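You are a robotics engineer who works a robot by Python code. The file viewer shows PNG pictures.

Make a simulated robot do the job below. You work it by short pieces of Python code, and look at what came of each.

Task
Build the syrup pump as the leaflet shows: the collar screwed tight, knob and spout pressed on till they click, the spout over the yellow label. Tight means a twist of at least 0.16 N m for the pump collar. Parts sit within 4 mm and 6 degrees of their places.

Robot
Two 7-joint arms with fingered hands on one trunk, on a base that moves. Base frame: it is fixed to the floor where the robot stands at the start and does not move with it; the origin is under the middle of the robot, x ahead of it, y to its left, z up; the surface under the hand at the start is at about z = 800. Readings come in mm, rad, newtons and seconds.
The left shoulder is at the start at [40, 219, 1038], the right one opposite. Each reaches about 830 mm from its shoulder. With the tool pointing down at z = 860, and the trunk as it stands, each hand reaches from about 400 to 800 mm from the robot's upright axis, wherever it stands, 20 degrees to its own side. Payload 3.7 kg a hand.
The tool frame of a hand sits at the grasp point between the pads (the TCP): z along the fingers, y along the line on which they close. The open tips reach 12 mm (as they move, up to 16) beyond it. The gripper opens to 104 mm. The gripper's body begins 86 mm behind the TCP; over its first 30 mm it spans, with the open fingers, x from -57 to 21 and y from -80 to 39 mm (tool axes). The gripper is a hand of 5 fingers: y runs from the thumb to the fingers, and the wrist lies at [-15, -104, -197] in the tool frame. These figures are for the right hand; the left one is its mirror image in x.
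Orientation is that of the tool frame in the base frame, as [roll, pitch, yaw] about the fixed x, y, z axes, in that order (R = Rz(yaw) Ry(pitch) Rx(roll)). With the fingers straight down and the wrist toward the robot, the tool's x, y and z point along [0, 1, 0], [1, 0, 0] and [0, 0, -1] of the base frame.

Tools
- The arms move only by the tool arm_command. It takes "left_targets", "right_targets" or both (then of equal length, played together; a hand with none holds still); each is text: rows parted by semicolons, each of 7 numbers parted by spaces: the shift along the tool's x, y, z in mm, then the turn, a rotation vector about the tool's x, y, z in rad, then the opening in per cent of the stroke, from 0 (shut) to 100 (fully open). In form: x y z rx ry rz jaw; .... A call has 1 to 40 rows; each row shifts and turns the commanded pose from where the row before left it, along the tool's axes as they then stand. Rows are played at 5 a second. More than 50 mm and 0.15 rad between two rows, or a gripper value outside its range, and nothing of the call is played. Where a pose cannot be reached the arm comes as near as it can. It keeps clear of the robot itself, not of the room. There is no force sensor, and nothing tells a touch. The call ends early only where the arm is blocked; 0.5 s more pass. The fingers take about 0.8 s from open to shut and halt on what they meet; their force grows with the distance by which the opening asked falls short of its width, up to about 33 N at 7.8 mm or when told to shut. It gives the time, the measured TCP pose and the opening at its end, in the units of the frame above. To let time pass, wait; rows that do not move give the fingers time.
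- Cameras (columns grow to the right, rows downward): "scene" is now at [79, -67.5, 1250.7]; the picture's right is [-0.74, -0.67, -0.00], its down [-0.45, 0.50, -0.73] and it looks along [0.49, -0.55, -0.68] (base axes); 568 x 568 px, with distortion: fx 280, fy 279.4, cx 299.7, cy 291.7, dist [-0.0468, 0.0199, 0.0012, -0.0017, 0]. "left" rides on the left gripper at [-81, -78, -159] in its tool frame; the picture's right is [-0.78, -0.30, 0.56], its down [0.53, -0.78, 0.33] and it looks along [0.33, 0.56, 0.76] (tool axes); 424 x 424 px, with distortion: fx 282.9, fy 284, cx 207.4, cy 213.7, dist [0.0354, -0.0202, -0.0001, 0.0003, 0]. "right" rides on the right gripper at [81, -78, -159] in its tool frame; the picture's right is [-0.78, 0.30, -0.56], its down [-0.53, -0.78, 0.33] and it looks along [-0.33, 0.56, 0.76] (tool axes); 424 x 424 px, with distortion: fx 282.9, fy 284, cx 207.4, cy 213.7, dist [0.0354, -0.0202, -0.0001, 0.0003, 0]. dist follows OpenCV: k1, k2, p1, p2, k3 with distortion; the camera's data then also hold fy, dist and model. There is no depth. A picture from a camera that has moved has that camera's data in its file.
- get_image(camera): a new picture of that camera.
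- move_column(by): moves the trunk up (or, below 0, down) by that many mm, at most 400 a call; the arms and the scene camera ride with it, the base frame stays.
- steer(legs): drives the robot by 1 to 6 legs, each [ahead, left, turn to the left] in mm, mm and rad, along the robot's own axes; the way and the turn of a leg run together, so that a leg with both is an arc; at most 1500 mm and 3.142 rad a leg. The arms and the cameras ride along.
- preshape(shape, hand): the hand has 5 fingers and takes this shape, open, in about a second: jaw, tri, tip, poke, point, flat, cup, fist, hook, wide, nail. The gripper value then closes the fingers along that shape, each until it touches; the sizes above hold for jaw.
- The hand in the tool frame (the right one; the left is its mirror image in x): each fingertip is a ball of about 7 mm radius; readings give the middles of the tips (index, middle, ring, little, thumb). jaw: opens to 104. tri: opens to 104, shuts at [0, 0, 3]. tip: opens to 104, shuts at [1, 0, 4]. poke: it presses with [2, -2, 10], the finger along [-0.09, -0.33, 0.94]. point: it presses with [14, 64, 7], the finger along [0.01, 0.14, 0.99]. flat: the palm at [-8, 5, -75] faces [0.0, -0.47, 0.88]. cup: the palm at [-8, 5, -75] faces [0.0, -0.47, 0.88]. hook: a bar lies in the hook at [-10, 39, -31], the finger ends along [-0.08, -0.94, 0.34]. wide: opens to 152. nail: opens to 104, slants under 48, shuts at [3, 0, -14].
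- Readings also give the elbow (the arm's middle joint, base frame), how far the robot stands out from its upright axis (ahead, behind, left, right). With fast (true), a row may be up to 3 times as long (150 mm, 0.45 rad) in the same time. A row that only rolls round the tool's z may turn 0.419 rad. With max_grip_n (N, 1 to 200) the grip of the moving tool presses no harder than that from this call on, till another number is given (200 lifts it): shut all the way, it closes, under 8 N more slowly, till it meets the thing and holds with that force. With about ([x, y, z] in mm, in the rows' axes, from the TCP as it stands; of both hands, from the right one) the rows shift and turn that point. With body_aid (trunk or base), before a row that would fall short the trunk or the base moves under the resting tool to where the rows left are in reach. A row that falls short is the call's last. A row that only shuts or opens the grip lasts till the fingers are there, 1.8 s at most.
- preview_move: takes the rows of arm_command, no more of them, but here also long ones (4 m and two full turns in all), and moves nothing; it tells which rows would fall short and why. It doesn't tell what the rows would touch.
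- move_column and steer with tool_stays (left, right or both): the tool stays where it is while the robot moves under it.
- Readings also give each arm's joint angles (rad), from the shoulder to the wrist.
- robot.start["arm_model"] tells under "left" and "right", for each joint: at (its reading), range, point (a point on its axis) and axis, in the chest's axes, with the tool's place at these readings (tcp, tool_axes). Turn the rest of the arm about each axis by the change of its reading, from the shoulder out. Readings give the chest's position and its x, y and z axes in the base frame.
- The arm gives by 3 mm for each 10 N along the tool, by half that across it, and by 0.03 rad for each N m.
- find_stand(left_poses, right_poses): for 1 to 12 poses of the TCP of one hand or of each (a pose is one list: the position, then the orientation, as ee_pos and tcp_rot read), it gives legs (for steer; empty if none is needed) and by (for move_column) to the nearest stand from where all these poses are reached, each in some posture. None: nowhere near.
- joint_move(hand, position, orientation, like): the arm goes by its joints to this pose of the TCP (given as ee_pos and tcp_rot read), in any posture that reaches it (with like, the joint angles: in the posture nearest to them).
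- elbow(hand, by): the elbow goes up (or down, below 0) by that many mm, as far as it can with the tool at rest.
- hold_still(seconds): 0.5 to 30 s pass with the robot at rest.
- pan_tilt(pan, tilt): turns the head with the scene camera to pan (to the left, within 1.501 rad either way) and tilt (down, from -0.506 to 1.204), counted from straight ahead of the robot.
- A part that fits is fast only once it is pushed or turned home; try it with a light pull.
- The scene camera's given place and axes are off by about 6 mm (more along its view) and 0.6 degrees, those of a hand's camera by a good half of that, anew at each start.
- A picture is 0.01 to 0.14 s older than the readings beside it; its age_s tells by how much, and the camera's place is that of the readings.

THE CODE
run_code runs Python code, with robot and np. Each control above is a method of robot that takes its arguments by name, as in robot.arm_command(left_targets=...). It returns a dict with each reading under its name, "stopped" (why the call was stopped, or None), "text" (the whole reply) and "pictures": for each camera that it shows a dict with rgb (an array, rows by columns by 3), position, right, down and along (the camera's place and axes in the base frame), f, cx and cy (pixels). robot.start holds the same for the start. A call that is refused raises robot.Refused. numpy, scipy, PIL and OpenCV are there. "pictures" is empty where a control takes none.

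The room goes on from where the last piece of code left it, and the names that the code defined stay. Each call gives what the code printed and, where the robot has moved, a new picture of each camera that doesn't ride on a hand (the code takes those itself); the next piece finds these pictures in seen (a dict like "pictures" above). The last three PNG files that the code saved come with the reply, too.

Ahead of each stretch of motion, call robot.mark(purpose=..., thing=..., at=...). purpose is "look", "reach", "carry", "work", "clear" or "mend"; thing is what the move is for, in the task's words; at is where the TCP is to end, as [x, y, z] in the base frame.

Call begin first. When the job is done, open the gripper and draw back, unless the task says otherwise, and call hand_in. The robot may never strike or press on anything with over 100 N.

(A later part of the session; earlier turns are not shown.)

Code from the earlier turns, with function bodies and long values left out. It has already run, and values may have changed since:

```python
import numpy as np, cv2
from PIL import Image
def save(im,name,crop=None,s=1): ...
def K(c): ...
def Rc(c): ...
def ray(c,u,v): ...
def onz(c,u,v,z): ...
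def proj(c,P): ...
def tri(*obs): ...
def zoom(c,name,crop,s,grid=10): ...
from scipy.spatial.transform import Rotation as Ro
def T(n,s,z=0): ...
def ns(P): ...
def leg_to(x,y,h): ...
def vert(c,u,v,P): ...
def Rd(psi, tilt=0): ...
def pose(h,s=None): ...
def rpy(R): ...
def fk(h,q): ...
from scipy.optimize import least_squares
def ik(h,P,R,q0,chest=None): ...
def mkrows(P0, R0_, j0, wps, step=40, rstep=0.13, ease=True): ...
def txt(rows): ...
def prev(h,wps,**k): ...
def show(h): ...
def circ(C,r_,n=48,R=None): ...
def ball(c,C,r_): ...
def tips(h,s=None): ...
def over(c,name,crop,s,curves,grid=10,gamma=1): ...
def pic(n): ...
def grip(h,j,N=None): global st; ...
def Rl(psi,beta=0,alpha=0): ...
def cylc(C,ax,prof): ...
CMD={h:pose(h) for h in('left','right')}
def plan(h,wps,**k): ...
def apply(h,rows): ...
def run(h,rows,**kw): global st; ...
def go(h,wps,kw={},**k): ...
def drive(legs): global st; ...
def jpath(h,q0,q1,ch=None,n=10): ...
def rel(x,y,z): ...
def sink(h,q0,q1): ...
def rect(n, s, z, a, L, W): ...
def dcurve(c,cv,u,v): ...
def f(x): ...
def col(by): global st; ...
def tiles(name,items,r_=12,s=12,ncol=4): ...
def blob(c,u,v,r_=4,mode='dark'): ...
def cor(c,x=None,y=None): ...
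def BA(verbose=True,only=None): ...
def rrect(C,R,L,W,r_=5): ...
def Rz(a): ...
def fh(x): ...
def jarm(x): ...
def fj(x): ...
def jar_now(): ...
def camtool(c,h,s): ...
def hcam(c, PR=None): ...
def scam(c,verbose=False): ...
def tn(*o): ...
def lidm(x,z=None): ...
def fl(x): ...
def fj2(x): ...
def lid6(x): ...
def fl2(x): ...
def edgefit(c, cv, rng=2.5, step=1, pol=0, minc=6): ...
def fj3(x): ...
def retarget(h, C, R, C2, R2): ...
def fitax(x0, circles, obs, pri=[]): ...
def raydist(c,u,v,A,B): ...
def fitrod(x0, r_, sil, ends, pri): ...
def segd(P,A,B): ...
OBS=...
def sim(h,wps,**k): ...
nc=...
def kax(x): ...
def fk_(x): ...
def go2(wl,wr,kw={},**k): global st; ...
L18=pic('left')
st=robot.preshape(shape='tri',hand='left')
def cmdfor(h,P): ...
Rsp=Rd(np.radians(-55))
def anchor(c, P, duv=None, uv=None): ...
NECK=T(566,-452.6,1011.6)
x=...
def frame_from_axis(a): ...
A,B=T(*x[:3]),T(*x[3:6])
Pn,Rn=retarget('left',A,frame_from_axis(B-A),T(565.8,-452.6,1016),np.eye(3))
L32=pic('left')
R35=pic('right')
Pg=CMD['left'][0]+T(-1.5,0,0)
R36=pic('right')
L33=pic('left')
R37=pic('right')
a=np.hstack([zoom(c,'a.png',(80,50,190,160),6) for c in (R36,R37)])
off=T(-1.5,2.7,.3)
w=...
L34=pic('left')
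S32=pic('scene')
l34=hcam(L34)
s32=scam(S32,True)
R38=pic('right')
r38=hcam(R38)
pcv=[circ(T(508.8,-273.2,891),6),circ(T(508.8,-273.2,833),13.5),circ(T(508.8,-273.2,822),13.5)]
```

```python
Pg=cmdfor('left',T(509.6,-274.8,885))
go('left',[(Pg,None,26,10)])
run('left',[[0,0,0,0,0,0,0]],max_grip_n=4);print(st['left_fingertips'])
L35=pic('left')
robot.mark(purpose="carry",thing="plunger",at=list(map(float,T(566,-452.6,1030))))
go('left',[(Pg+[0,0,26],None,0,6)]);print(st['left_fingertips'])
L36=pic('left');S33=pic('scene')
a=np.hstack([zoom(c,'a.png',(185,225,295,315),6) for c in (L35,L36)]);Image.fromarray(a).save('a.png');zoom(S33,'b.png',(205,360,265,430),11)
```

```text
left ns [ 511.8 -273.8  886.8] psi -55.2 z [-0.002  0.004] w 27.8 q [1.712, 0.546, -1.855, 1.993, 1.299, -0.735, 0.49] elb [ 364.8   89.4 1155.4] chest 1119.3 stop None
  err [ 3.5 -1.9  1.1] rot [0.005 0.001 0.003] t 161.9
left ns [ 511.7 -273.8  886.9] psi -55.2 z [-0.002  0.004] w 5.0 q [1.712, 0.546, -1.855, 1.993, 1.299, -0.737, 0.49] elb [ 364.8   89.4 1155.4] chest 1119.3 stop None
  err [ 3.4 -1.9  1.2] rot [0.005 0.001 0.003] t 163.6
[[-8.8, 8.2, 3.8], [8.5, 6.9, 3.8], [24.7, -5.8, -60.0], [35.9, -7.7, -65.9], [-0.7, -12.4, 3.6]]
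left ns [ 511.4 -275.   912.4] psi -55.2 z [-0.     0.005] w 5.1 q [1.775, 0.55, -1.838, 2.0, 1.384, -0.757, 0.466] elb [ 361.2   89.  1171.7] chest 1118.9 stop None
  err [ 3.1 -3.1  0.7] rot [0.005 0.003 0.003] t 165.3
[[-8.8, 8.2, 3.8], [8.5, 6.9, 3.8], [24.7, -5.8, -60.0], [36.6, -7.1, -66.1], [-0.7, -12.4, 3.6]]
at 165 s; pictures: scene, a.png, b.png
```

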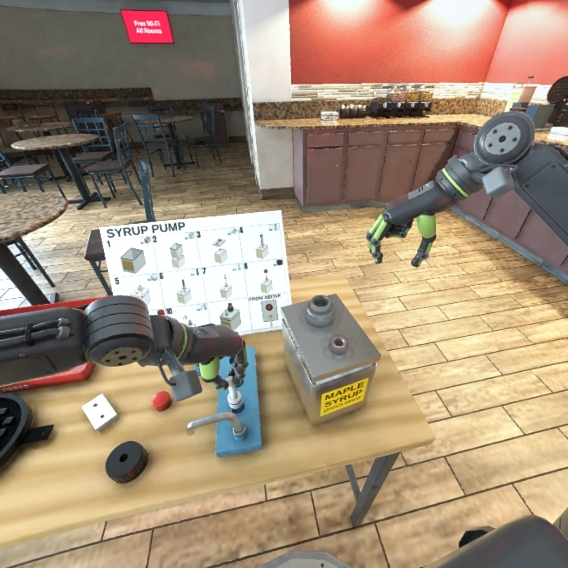

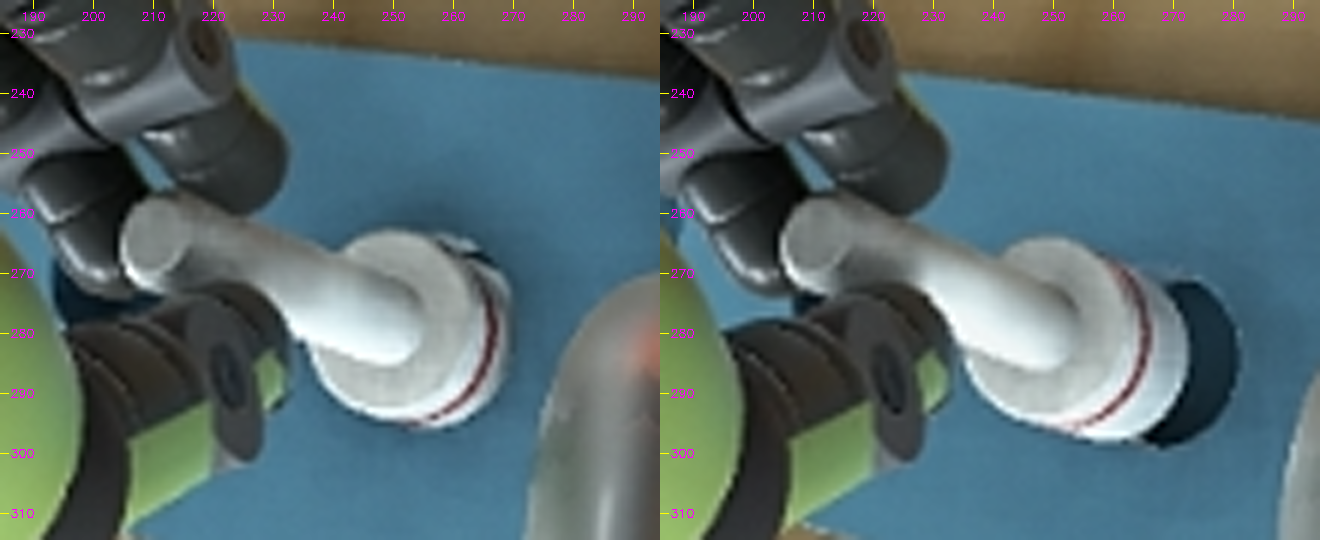

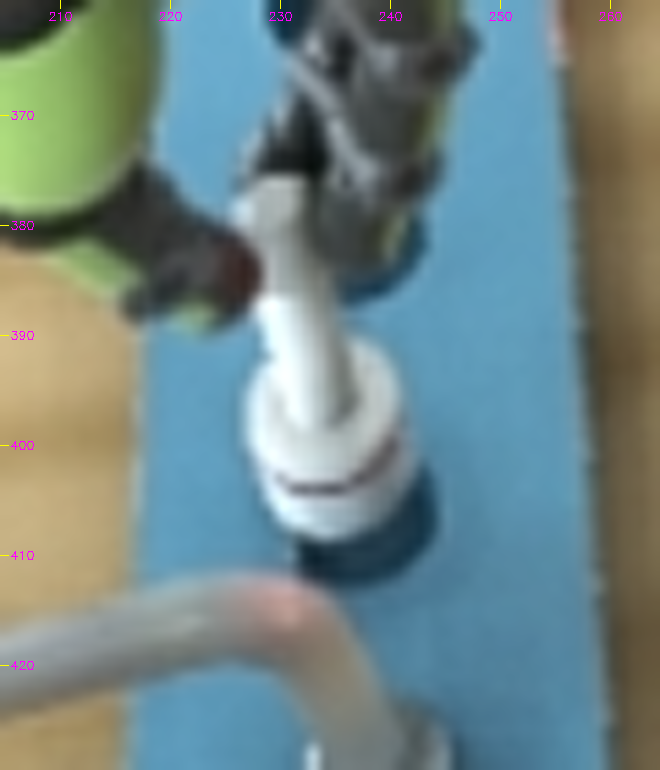

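```python
off=T(-2.5,3,-.5)
w=[(T(515,-290,1070)+off,None,0,30),(T(530,-340,1115)+off,None,0,28),(T(563,-442,1115)+off,None,0,28),(T(566.3,-453.5,1101)+off,None,0,9)]
go('left',w)
L37=pic('left');R39=pic('right');S34=pic('scene');l37=hcam(L37);r39=hcam(R39);s34=scam(S34,True)
over(l37,'a.png',(195,245,305,320),10,nc[:2],5);over(r39,'b.png',(95,20,195,145),8,nc[:2],5);over(s34,'c.png',(300,245,345,320),14,nc[:2],5)
```

```text
left ns [ 566.4 -453.8 1099.3] psi -55.2 z [-0.002  0.004] w 4.6 q [2.026, -0.052, -1.578, 1.255, 1.85, -1.054, 0.267] elb [ 392.9  -94.1 1260.7] chest 1119.1 stop None
  err [ 2.6 -3.3 -1.2] rot [0.005 0.001 0.003] t 169.3
13 [-0.1  -3.53 -0.44 -1.02 -1.03  3.68] reading [-0.1 -4.6  0.7]
at 169 s; pictures: scene, a.png, b.png, c.png
```

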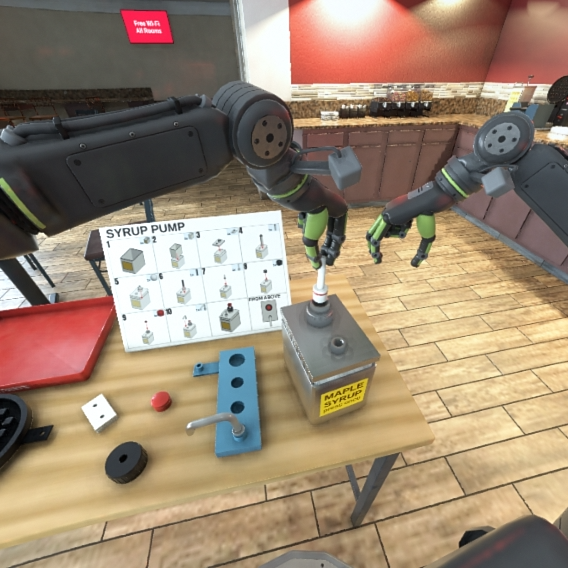

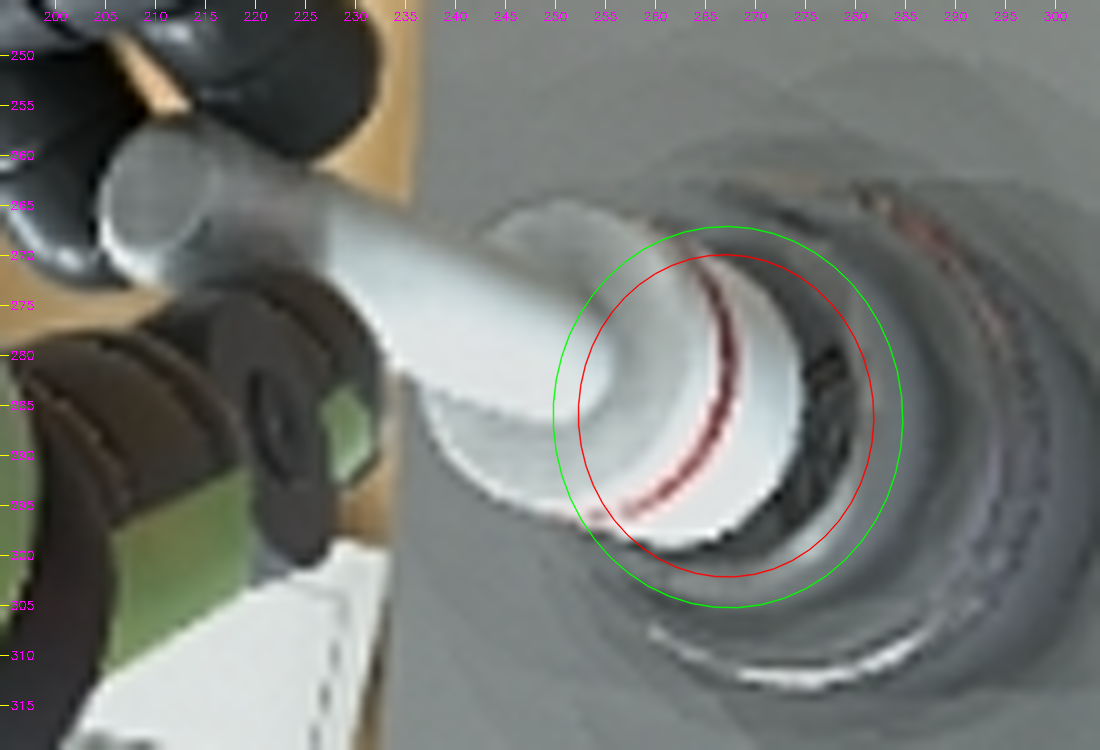

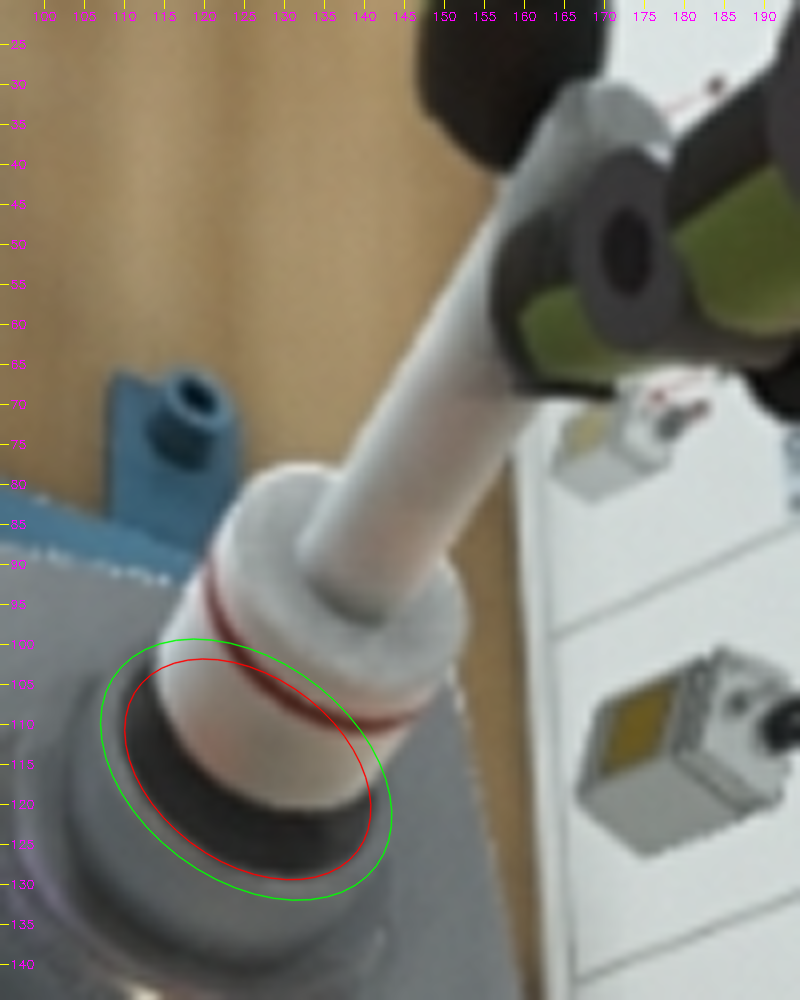

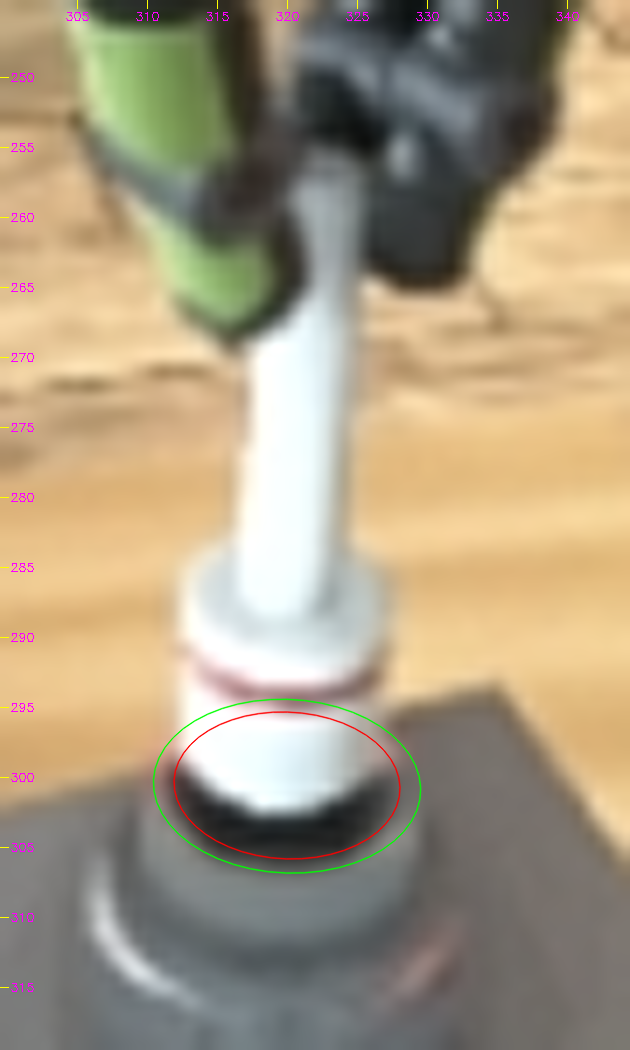

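```python
la=anchor(l37,NECK,[-2.1,-.8]);ra=anchor(r39,NECK,[-1.2,0.]);sa=anchor(s34,NECK,[-.7,0.])
def plm(x):
    A=T(*x[:3]);a=T(x[3],x[4],1);a/=np.linalg.norm(a);return A,a,cylc(A,a,[(0,x[5]),(x[6],x[5]),(x[6],x[7]),(x[8],x[7]-1.5)])
def fp(x):
    A,a,cs=plm(x)
    o=[dcurve(c,cs[i],*p_) for c,i,ps in[(la,0,[(274.7,284),(261,299.6),(270,294.5)]),(la,1,[(251,264.5),(237,285),(245,294)]),(ra,0,[(114.2,104),(132,120.7),(121,116)]),(ra,1,[(132,77.3),(152.8,97),(122.5,86)]),(sa,0,[(319.5,302.8)])] for p_ in ps]
    o+=[raydist(sa,u,v,A,A+a)-x[5] for u,v in[(312,295),(327.4,290)]]
    o+=[raydist(c,u,v,A,A+a)-x[7] for c,u,v in[(ra,140,74.7),(ra,155,47.5),(ra,150.5,87),(ra,160.5,70),(sa,316.7,280),(sa,324.5,275),(la,235,265)]]
    o+=list(proj(la,A+a*x[8])[0]-[210.3,264.3]);return np.array(o)
s_=least_squares(fp,[566,-452,1020,0,0,13.3,24,6,85],loss='soft_l1',f_scale=.6);x=s_.x;PLX=x;print(x.round(3),s_.fun.round(1))
A,a,cv=plm(x)
over(la,'a.png',(195,245,305,320),8,nc[:2]+cv,5);over(ra,'b.png',(95,20,195,145),7,nc[:2]+cv,5);over(sa,'c.png',(300,245,345,320),10,nc[:2]+cv,5)
```

```text
[ 565.169 -452.047 1022.338    0.021   -0.03    12.832   22.988    5.855   81.153] [ 0.4  0.5 -0.4 -0.3 -1.  -0.9 -0.7 -0.  -0.2  0.4  0.6  0.3  2.   0.1  0.3 -0.7 -0.2  0.2 -0.5  0.5  0.2  0.3  0.1 -0.2]
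at 169 s; pictures: a.png, b.png, c.png
```

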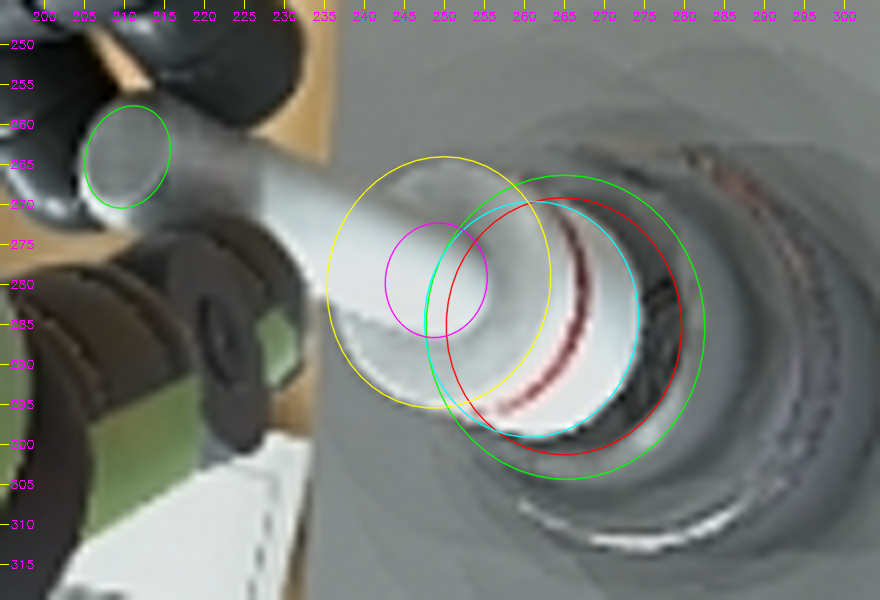

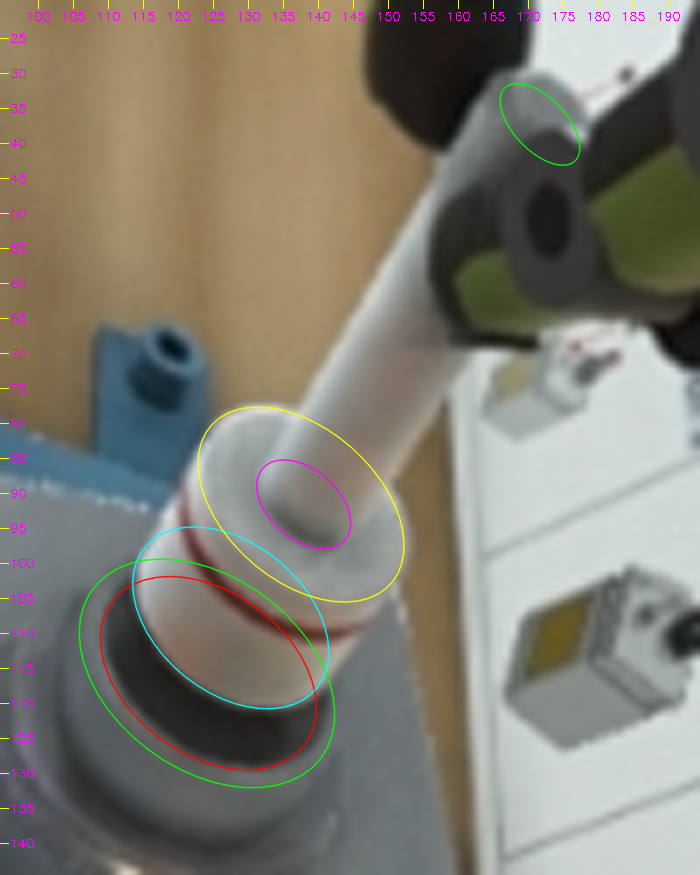

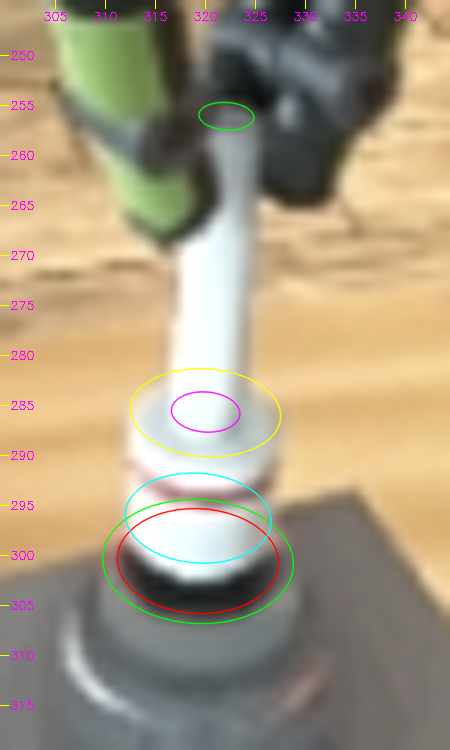

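```python
Pn,Rn=retarget('left',A,frame_from_axis(a),T(565.8,-452.5,1018),frame_from_axis(a*.3+np.array([0,0,.7])))
go('left',[(Pn,Rn,0,3),(Pn-[0,0,16],Rn,0,3.5)],rstep=.015);print(st['left_fingertips'])
L38=pic('left');R40=pic('right')
zoom(L38,'a.png',(195,245,305,320),8);zoom(R40,'b.png',(95,20,195,145),7)
```

```text
left ns [ 565.6 -453.1 1079.9] psi -55.1 z [ 0.011 -0.014] w 5.0 q [2.011, -0.026, -1.618, 1.325, 1.822, -0.981, 0.307] elb [ 394.3  -85.  1252.4] chest 1119.6 stop None
  err [ 2.3 -3.8 -0.2] rot [0.008 0.001 0.001] t 171.4
[[-8.8, 8.2, 3.8], [8.5, 6.9, 3.8], [24.9, -6.0, -60.5], [36.6, -7.1, -66.1], [-0.7, -12.4, 3.6]]
at 171 s; pictures: scene, a.png, b.png
```

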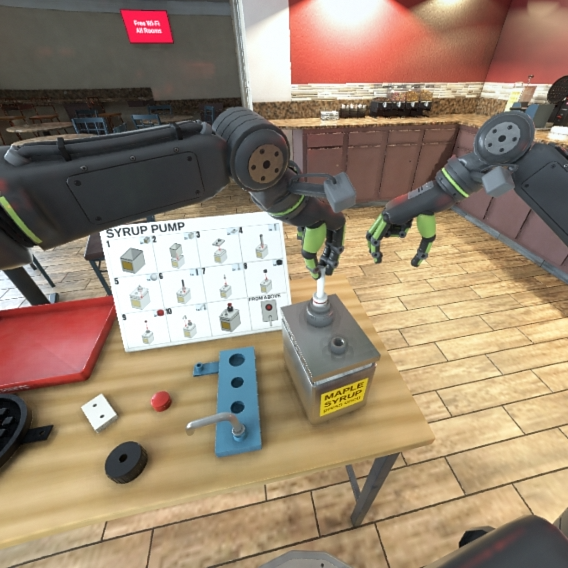

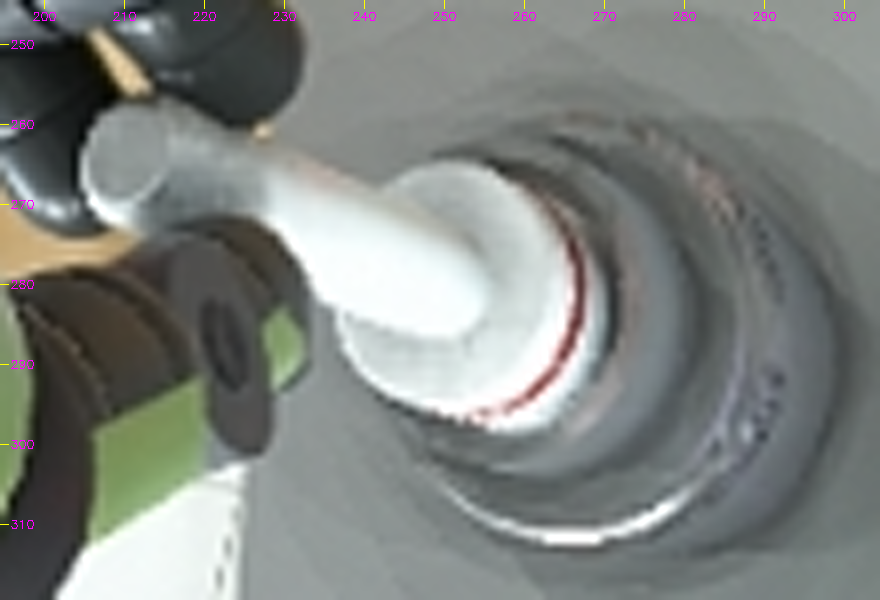

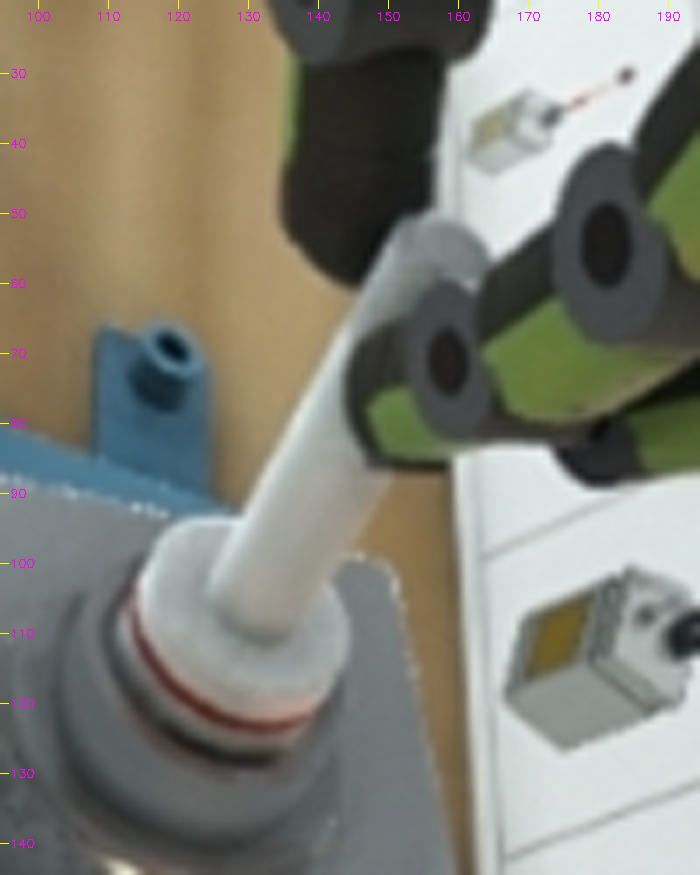

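```python
l33=anchor(hcam(L33),NECK,uv=[223.3,268.8])
for z in(975,970,965,960,955,950): print(z,[round(dcurve(l33,circ(T(566,-452.6,z),12.2),*p_),1) for p_ in[(232.7,279),(236,269)]])
over(l33,'a.png',(195,235,260,300),13,nc[:2]+[circ(T(566,-452.6,z),12.2) for z in(970,960)],5,gamma=.6)
```

```text
975 [np.float64(-0.9), np.float64(-1.1)]
970 [np.float64(1.8), np.float64(1.7)]
965 [np.float64(4.4), np.float64(4.4)]
960 [np.float64(7.0), np.float64(7.0)]
955 [np.float64(9.6), np.float64(9.6)]
950 [np.float64(12.1), np.float64(12.1)]
at 171 s; pictures: a.png
```

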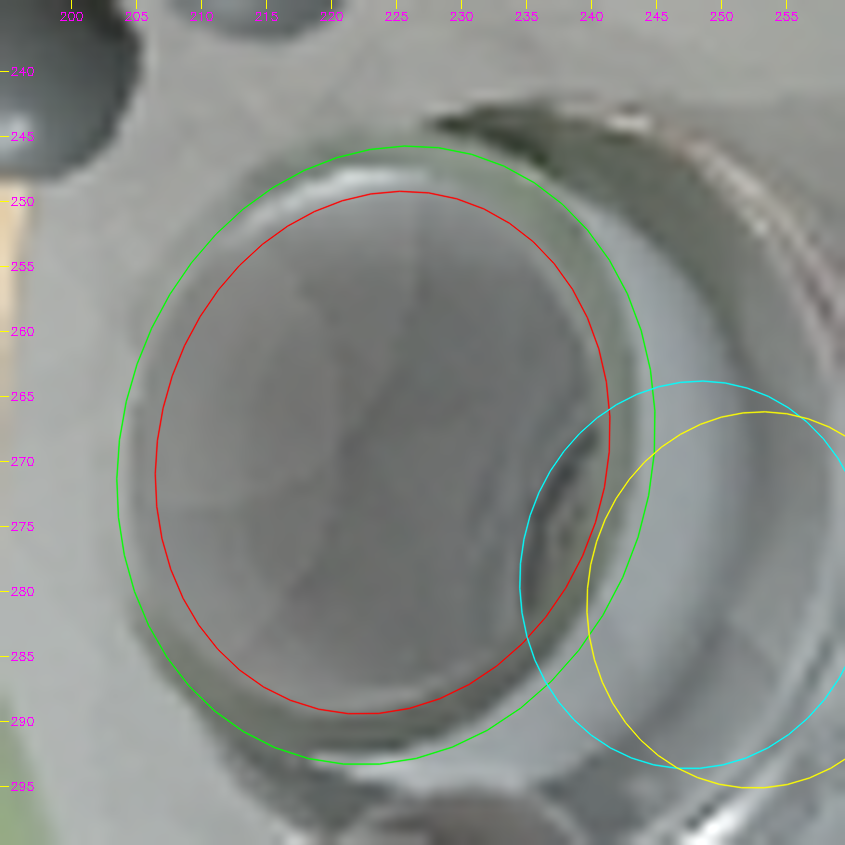

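```python
Pg=CMD['left'][0]
go('left',[(Pg-[0,0,33],None,0,7)]);print(st['left_fingertips'])
R41=pic('right')
robot.mark(purpose="clear",thing="plunger",at=list(map(float,T(566,-453,1090))))
run('left',[[0,0,0,0,0,0,34]])
go('left',[(Pg+[0,0,12],None,40,18)])
L39=pic('left');R42=pic('right');S35=pic('scene')
a=np.hstack([zoom(c,'a.png',(85,40,185,165),6) for c in (R41,R42)]);Image.fromarray(a).save('a.png');zoom(L39,'b.png',(195,235,305,320),8,5);zoom(S35,'c.png',(300,255,345,330),12,5)
```

```text
left ns [ 565.2 -453.5 1049.1] psi -55.1 z [ 0.014 -0.015] w 5.4 q [1.965, -0.017, -1.655, 1.377, 1.758, -0.925, 0.353] elb [ 401.4  -83.3 1238.9] chest 1119.7 stop None
  err [ 1.9 -4.2  2. ] rot [0.005 0.003 0.002] t 173.3
[[-8.8, 8.2, 3.8], [8.5, 5.7, 3.7], [24.9, -6.0, -60.5], [36.4, -7.3, -67.7], [-0.7, -12.4, 3.6]]
left ns [ 564.7 -454.3 1047. ] psi -55.1 z [ 0.01  -0.012] w 35.6 q [1.963, -0.017, -1.656, 1.379, 1.758, -0.925, 0.354] elb [ 401.5  -79.8 1237.9] chest 1119.6 stop None
  err [ 1.4 -5.  -0.1] rot [0.01  0.001 0.001] t 174.7
left ns [ 565.4 -453.1 1091.9] psi -55.1 z [ 0.01  -0.012] w 40.7 q [2.021, -0.028, -1.595, 1.306, 1.833, -1.009, 0.295] elb [ 391.5  -85.7 1258.9] chest 1120.1 stop None
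  err [ 2.1 -3.8 -0.2] rot [0.01  0.001 0.001] t 176.0
at 176 s; pictures: scene, a.png, b.png, c.png
```

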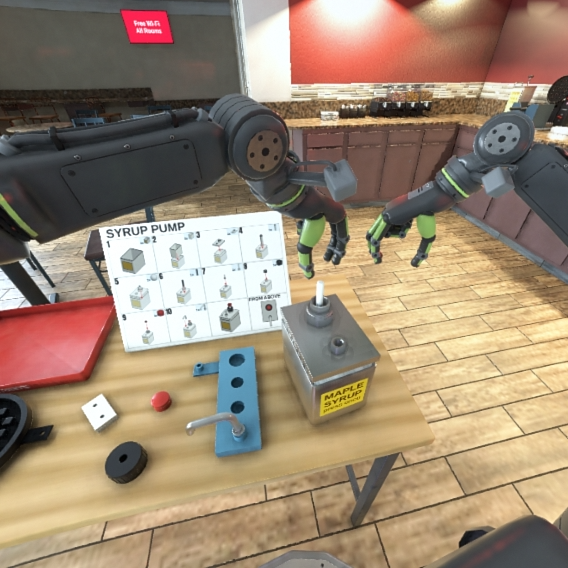

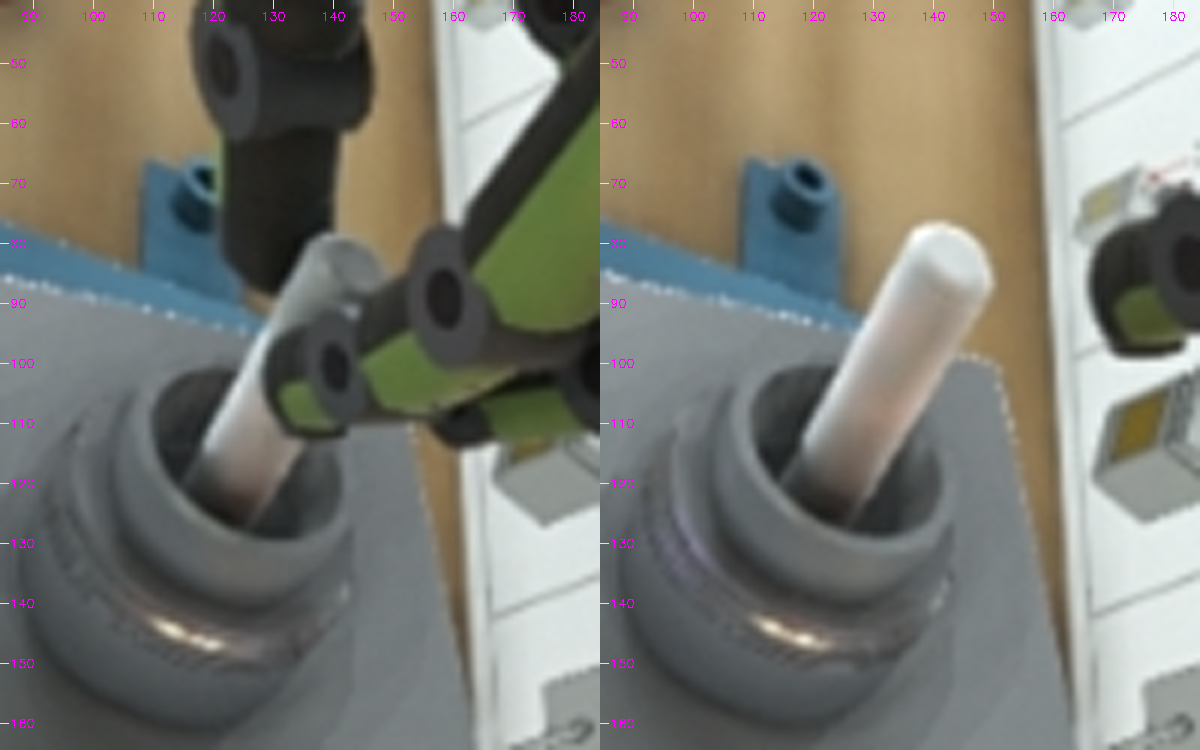

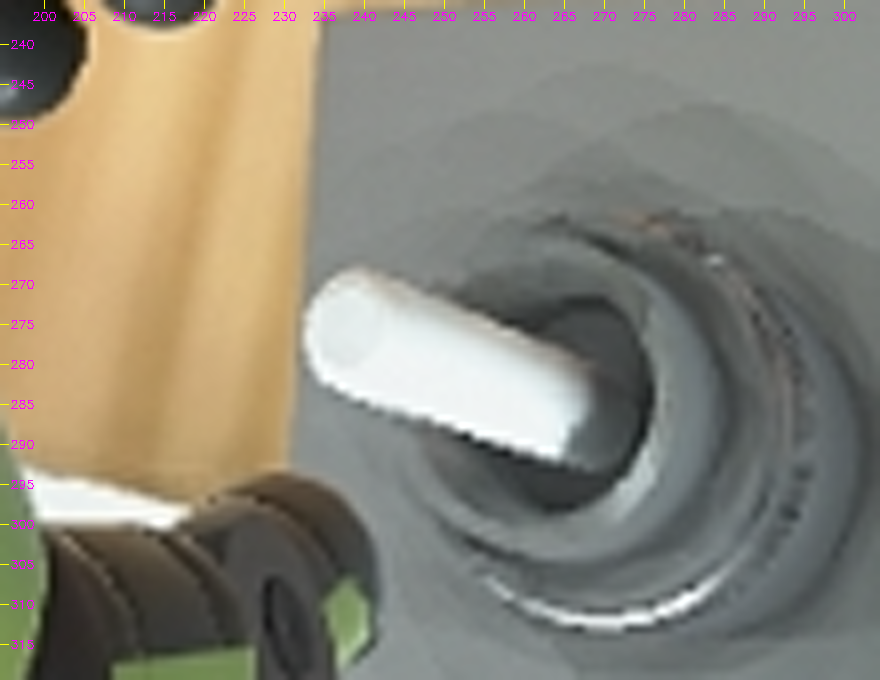

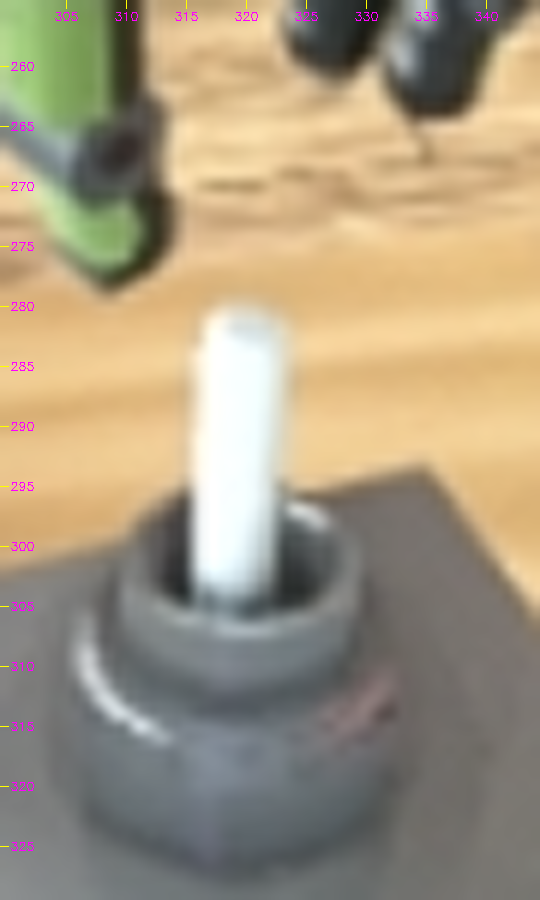

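```python
la=anchor(hcam(L39),NECK,uv=[261.5,282.7]);ra=anchor(hcam(R42),NECK,[-1.2,-.5])
print('stem top',tn((la,238.7,275.7),(ra,142.8,83)))
robot.mark(purpose="reach",thing="collar",at=list(map(float,T(454,-78.3,820))))
Rco=Rd(np.radians(-35));off=T(-1.5,2.5,0)
w=[(T(545,-380,1090)+off,Rsp,55,35),(T(465,-120,960)+off,Rco,78,42),(T(454,-78.3,858)+off,Rco,80,30)]
sim('left',w);go('left',w);print(st['left_fingertips'])
L40=pic('left');S36=pic('scene');l40=hcam(L40);s36=scam(S36,True)
ccv=[circ(T(454,-78.3,827.5),7),circ(T(454,-78.3,827.5),30),circ(T(454,-78.3,800),30)]
over(l40,'a.png',(160,190,320,370),6,ccv+[ball(l40,t,6.5) for t in tips('left')],gamma=.6);over(s36,'b.png',(85,420,170,500),10,ccv,gamma=.6)
over(hcam(L18),'c.png',(270,130,424,380),4,ccv,gamma=.6)
```

```text
stem top (array([ 566.4, -451.7, 1054. ]), [0.1, 0.1])
17 [ 1.74  1.23 -2.03  2.28  1.13 -0.71  0.47] 0.0 [ 189.4  209.5 1133.2] [ 375.6   -3.5 1055.2] {'neck': 300, 'lidFL': 330, 'lidFR': 370, 'sock': 324, 'lidBL': 335}
left ns [454.3 -78.8 858.6] psi -34.8 z [0.    0.001] w 81.9 q [1.754, 1.215, -2.03, 2.285, 1.122, -0.719, 0.501] elb [ 192.4  211.5 1134.7] chest 1119.7 stop None
  err [ 1.8 -3.   0.6] rot [ 0.001  0.001 -0.003] t 180.5
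[[-8.0, 48.0, 3.9], [8.2, 49.2, 3.4], [24.8, -7.0, -56.1], [35.1, -8.0, -62.2], [0.7, -49.1, 3.1]]
12 [-0.24 -1.16  0.76 -0.18 -0.67  1.65] reading [-0.5 -1.8  1.3]
at 181 s; pictures: scene, a.png, b.png, c.png
```

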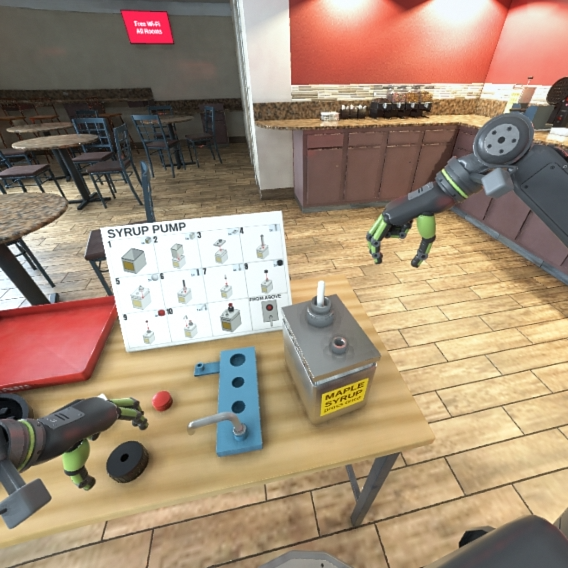

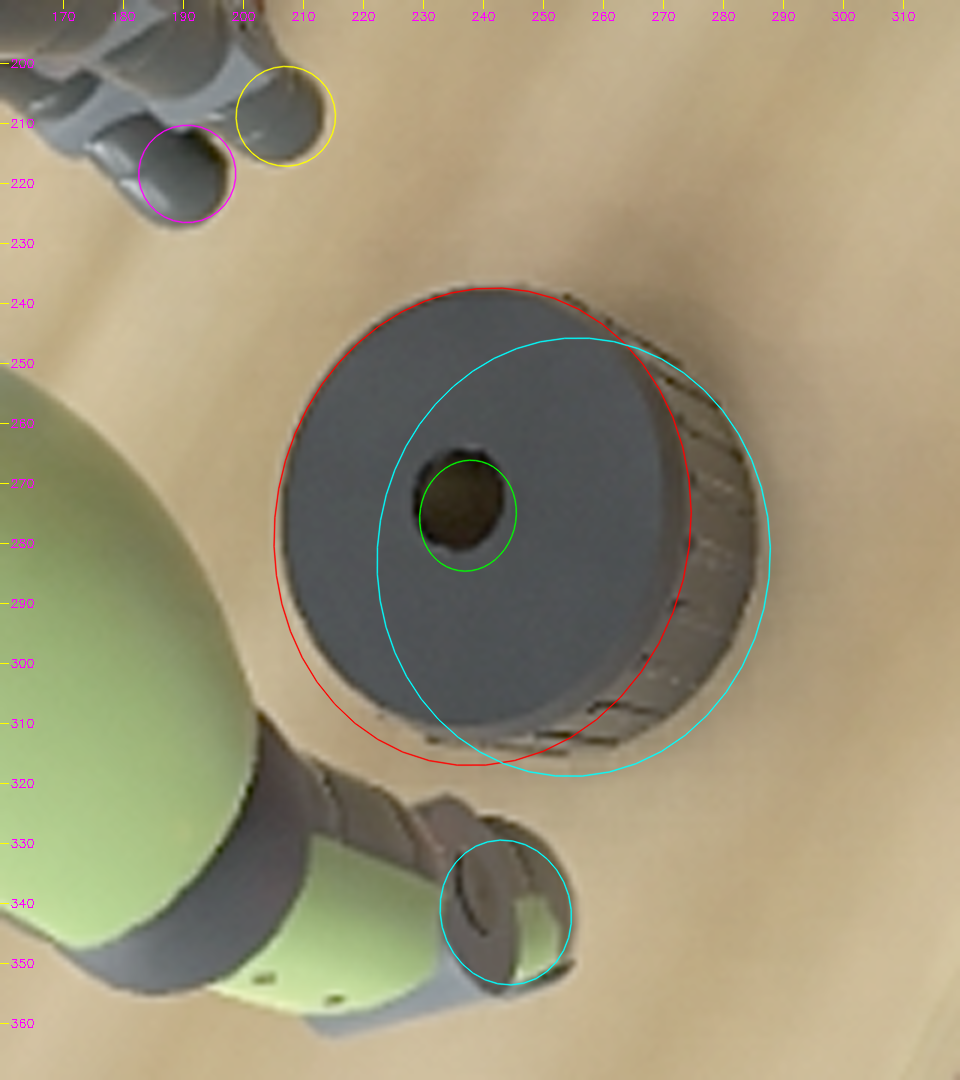

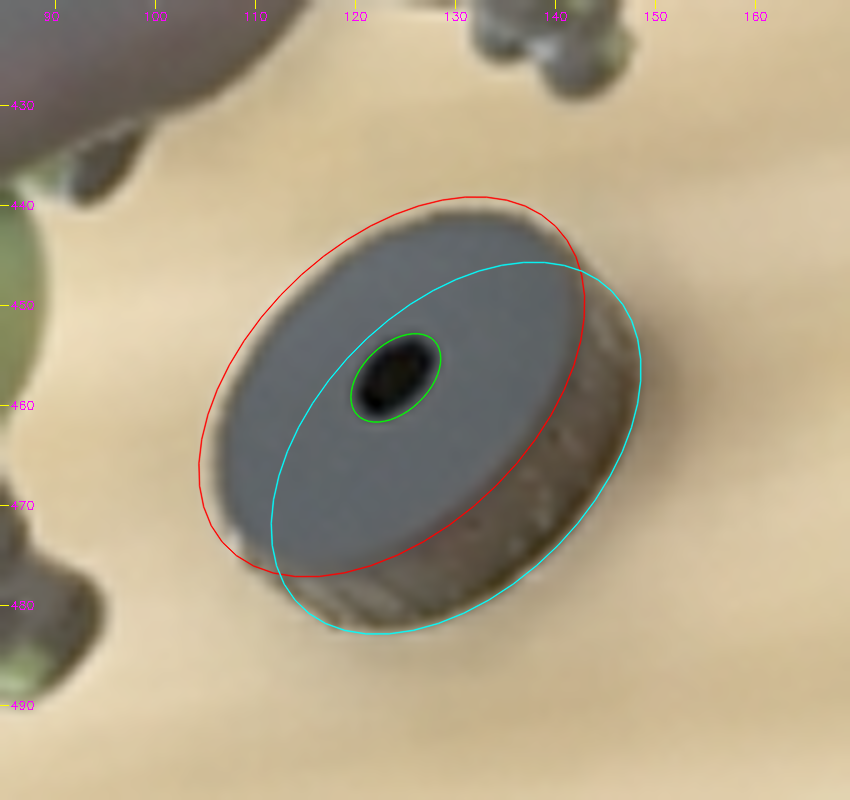

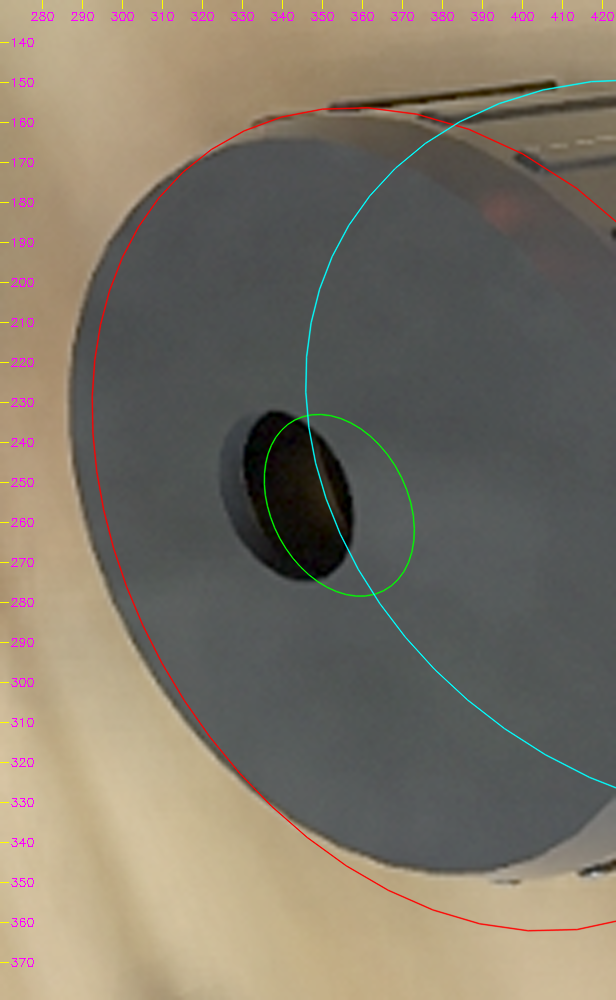

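```python
Pc_,e=tri((l40,235.7,272.7),(s36,124,457.2),(hcam(L18),341,253.5));print(ns(Pc_),e)
Ph=onz(l40,235.7,272.7,Pc_[2]);print(ns(Ph))
Pg=cmdfor('left',np.r_[Ph[:2],820.5]+Rco[:,1]*.8)
go('left',[(Pg,None,76,11)]);print(ns(pose('left')[0]-Ph))
run('left',[[0,0,0,0,0,0,0]],max_grip_n=9);print(st['left_fingertips'])
L41=pic('left')
robot.mark(purpose="carry",thing="collar",at=list(map(float,T(566,-452.6,1012))))
go('left',[(Pg+[0,0,22],None,0,6)]);print(st['left_fingertips'])
L42=pic('left')
a=np.hstack([over(c,'a.png',(155,195,285,345),5,[],gamma=.6) or np.array(Image.open('a.png')) for c in (L41,L42)]);Image.fromarray(a).save('a.png')
```

```text
[453.1 -79.8 831.7] [0.7, 1.0, 0.3]
[453.9 -79.8 831.7]
left ns [455.2 -78.8 821.5] psi -34.8 z [-0.  0.] w 79.1 q [1.681, 1.178, -2.093, 2.248, 0.967, -0.641, 0.586] elb [ 206.6  206.3 1125.6] chest 1120.3 stop None
  err [ 2.4 -1.6  1.6] rot [ 0.001 -0.    -0.003] t 182.0
[  1.3   1.  -10.2]
left ns [455.3 -78.8 821.9] psi -34.8 z [0.    0.001] w 51.7 q [1.681, 1.178, -2.091, 2.248, 0.967, -0.641, 0.586] elb [ 206.6  206.3 1125.6] chest 1120.3 stop None
  err [ 2.5 -1.6  2. ] rot [ 0.001  0.001 -0.003] t 183.9
[[-7.0, 32.1, 3.4], [9.1, 32.9, 3.9], [23.9, -6.7, -61.0], [35.1, -6.6, -66.6], [-0.4, -35.1, 3.1]]
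left ns [454.4 -80.2 842.6] psi -34.8 z [0.    0.001] w 51.7 q [1.735, 1.194, -2.072, 2.272, 1.052, -0.682, 0.546] elb [ 200.6  209.1 1132.8] chest 1120.3 stop None
  err [ 1.6 -3.   0.7] rot [ 0.001  0.001 -0.003] t 185.8
[[-7.0, 32.1, 3.4], [9.1, 32.9, 3.9], [25.0, -5.0, -65.2], [37.5, -5.0, -70.4], [-0.4, -35.1, 3.1]]
at 186 s; pictures: scene, a.png
```

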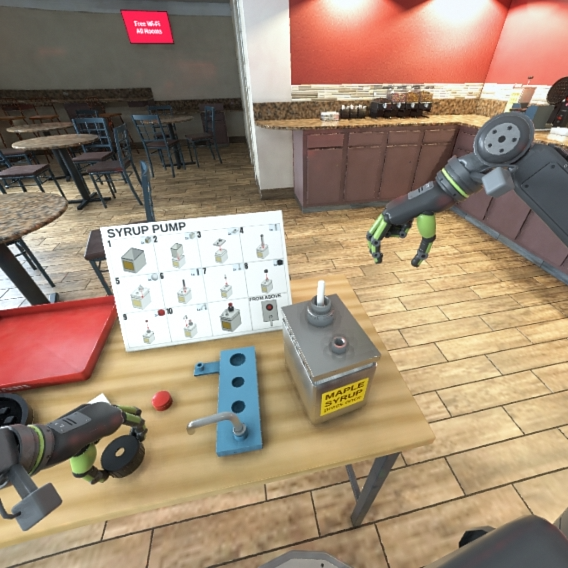

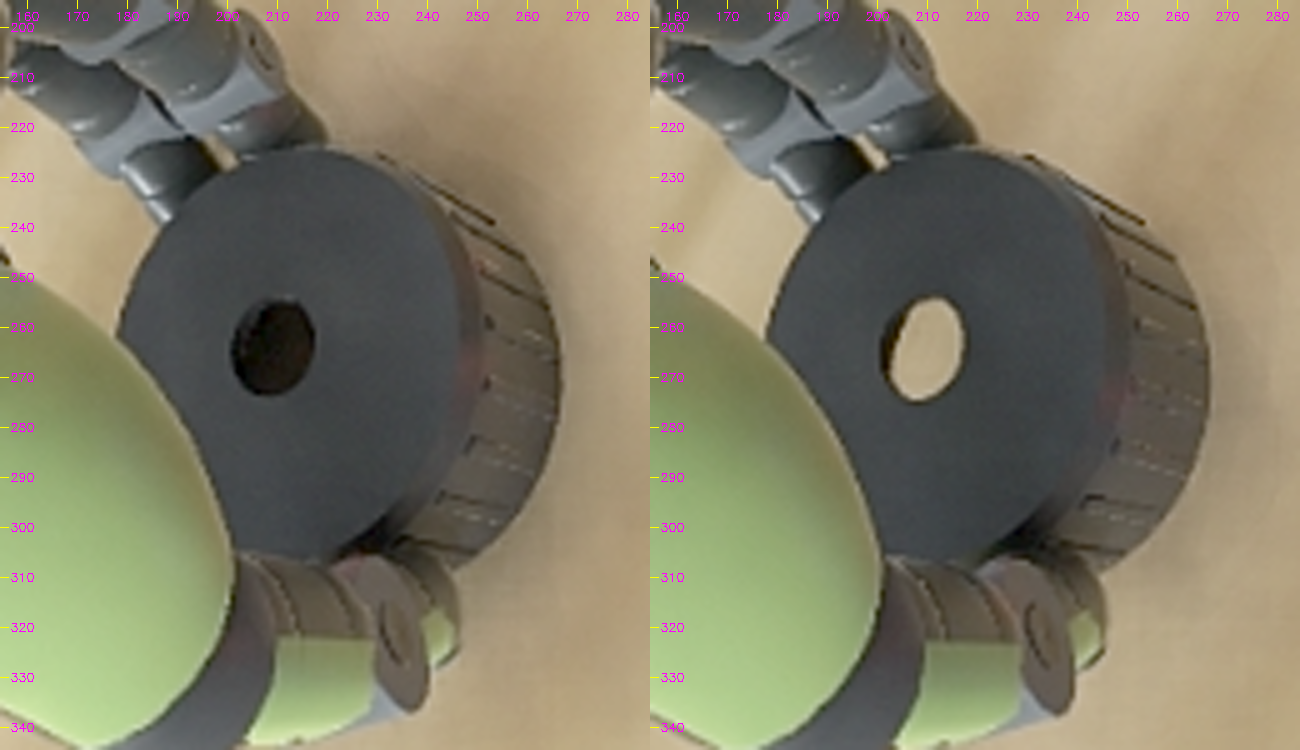

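```python
show('left');show('right')
```

```text
left ns [454.4 -80.2 842.6] psi -34.8 z [0.    0.001] w 51.7 q [1.735, 1.194, -2.072, 2.272, 1.052, -0.682, 0.546] elb [ 200.6  209.1 1132.8] chest 1120.3 stop None
right ns [ 589.7 -604.6 1064.1] psi 60.1 z [-0.004 -0.002] w 50.8 q [1.41, 1.244, -0.881, 1.641, 1.869, -1.541, -0.456] elb [ 319.9 -804.5 1114.3] chest 1120.3 stop None
at 186 s; pictures: none, as the robot has not moved
```

```python
S50=pic('scene');L50=pic('left');R50=pic('right')
zoom(S50,'a.png',(0,0,568,568),2,50);zoom(L50,'b.png',(0,0,424,424),2,50);zoom(R50,'c.png',(0,0,424,424),2,50)
print(OBS)
print(st['left_fingertips'])
```

```text
{'neck': array([ 366.12371932, -624.99073765, 1014.        ]), 'lidFL': array([ 268.03588434, -540.145133  ,  970.        ]), 'lidFR': array([ 239.69661869, -655.66952879,  970.        ]), 'sock': array([ 289.72972746, -606.33710511,  987.        ]), 'lidBL': array([ 432.74239765, -579.89138403,  970.        ])}
[[-7.0, 32.1, 3.4], [9.1, 32.9, 3.9], [25.0, -5.0, -65.2], [37.5, -5.0, -70.4], [-0.4, -35.1, 3.1]]
at 186 s; pictures: a.png, b.png, c.png
```

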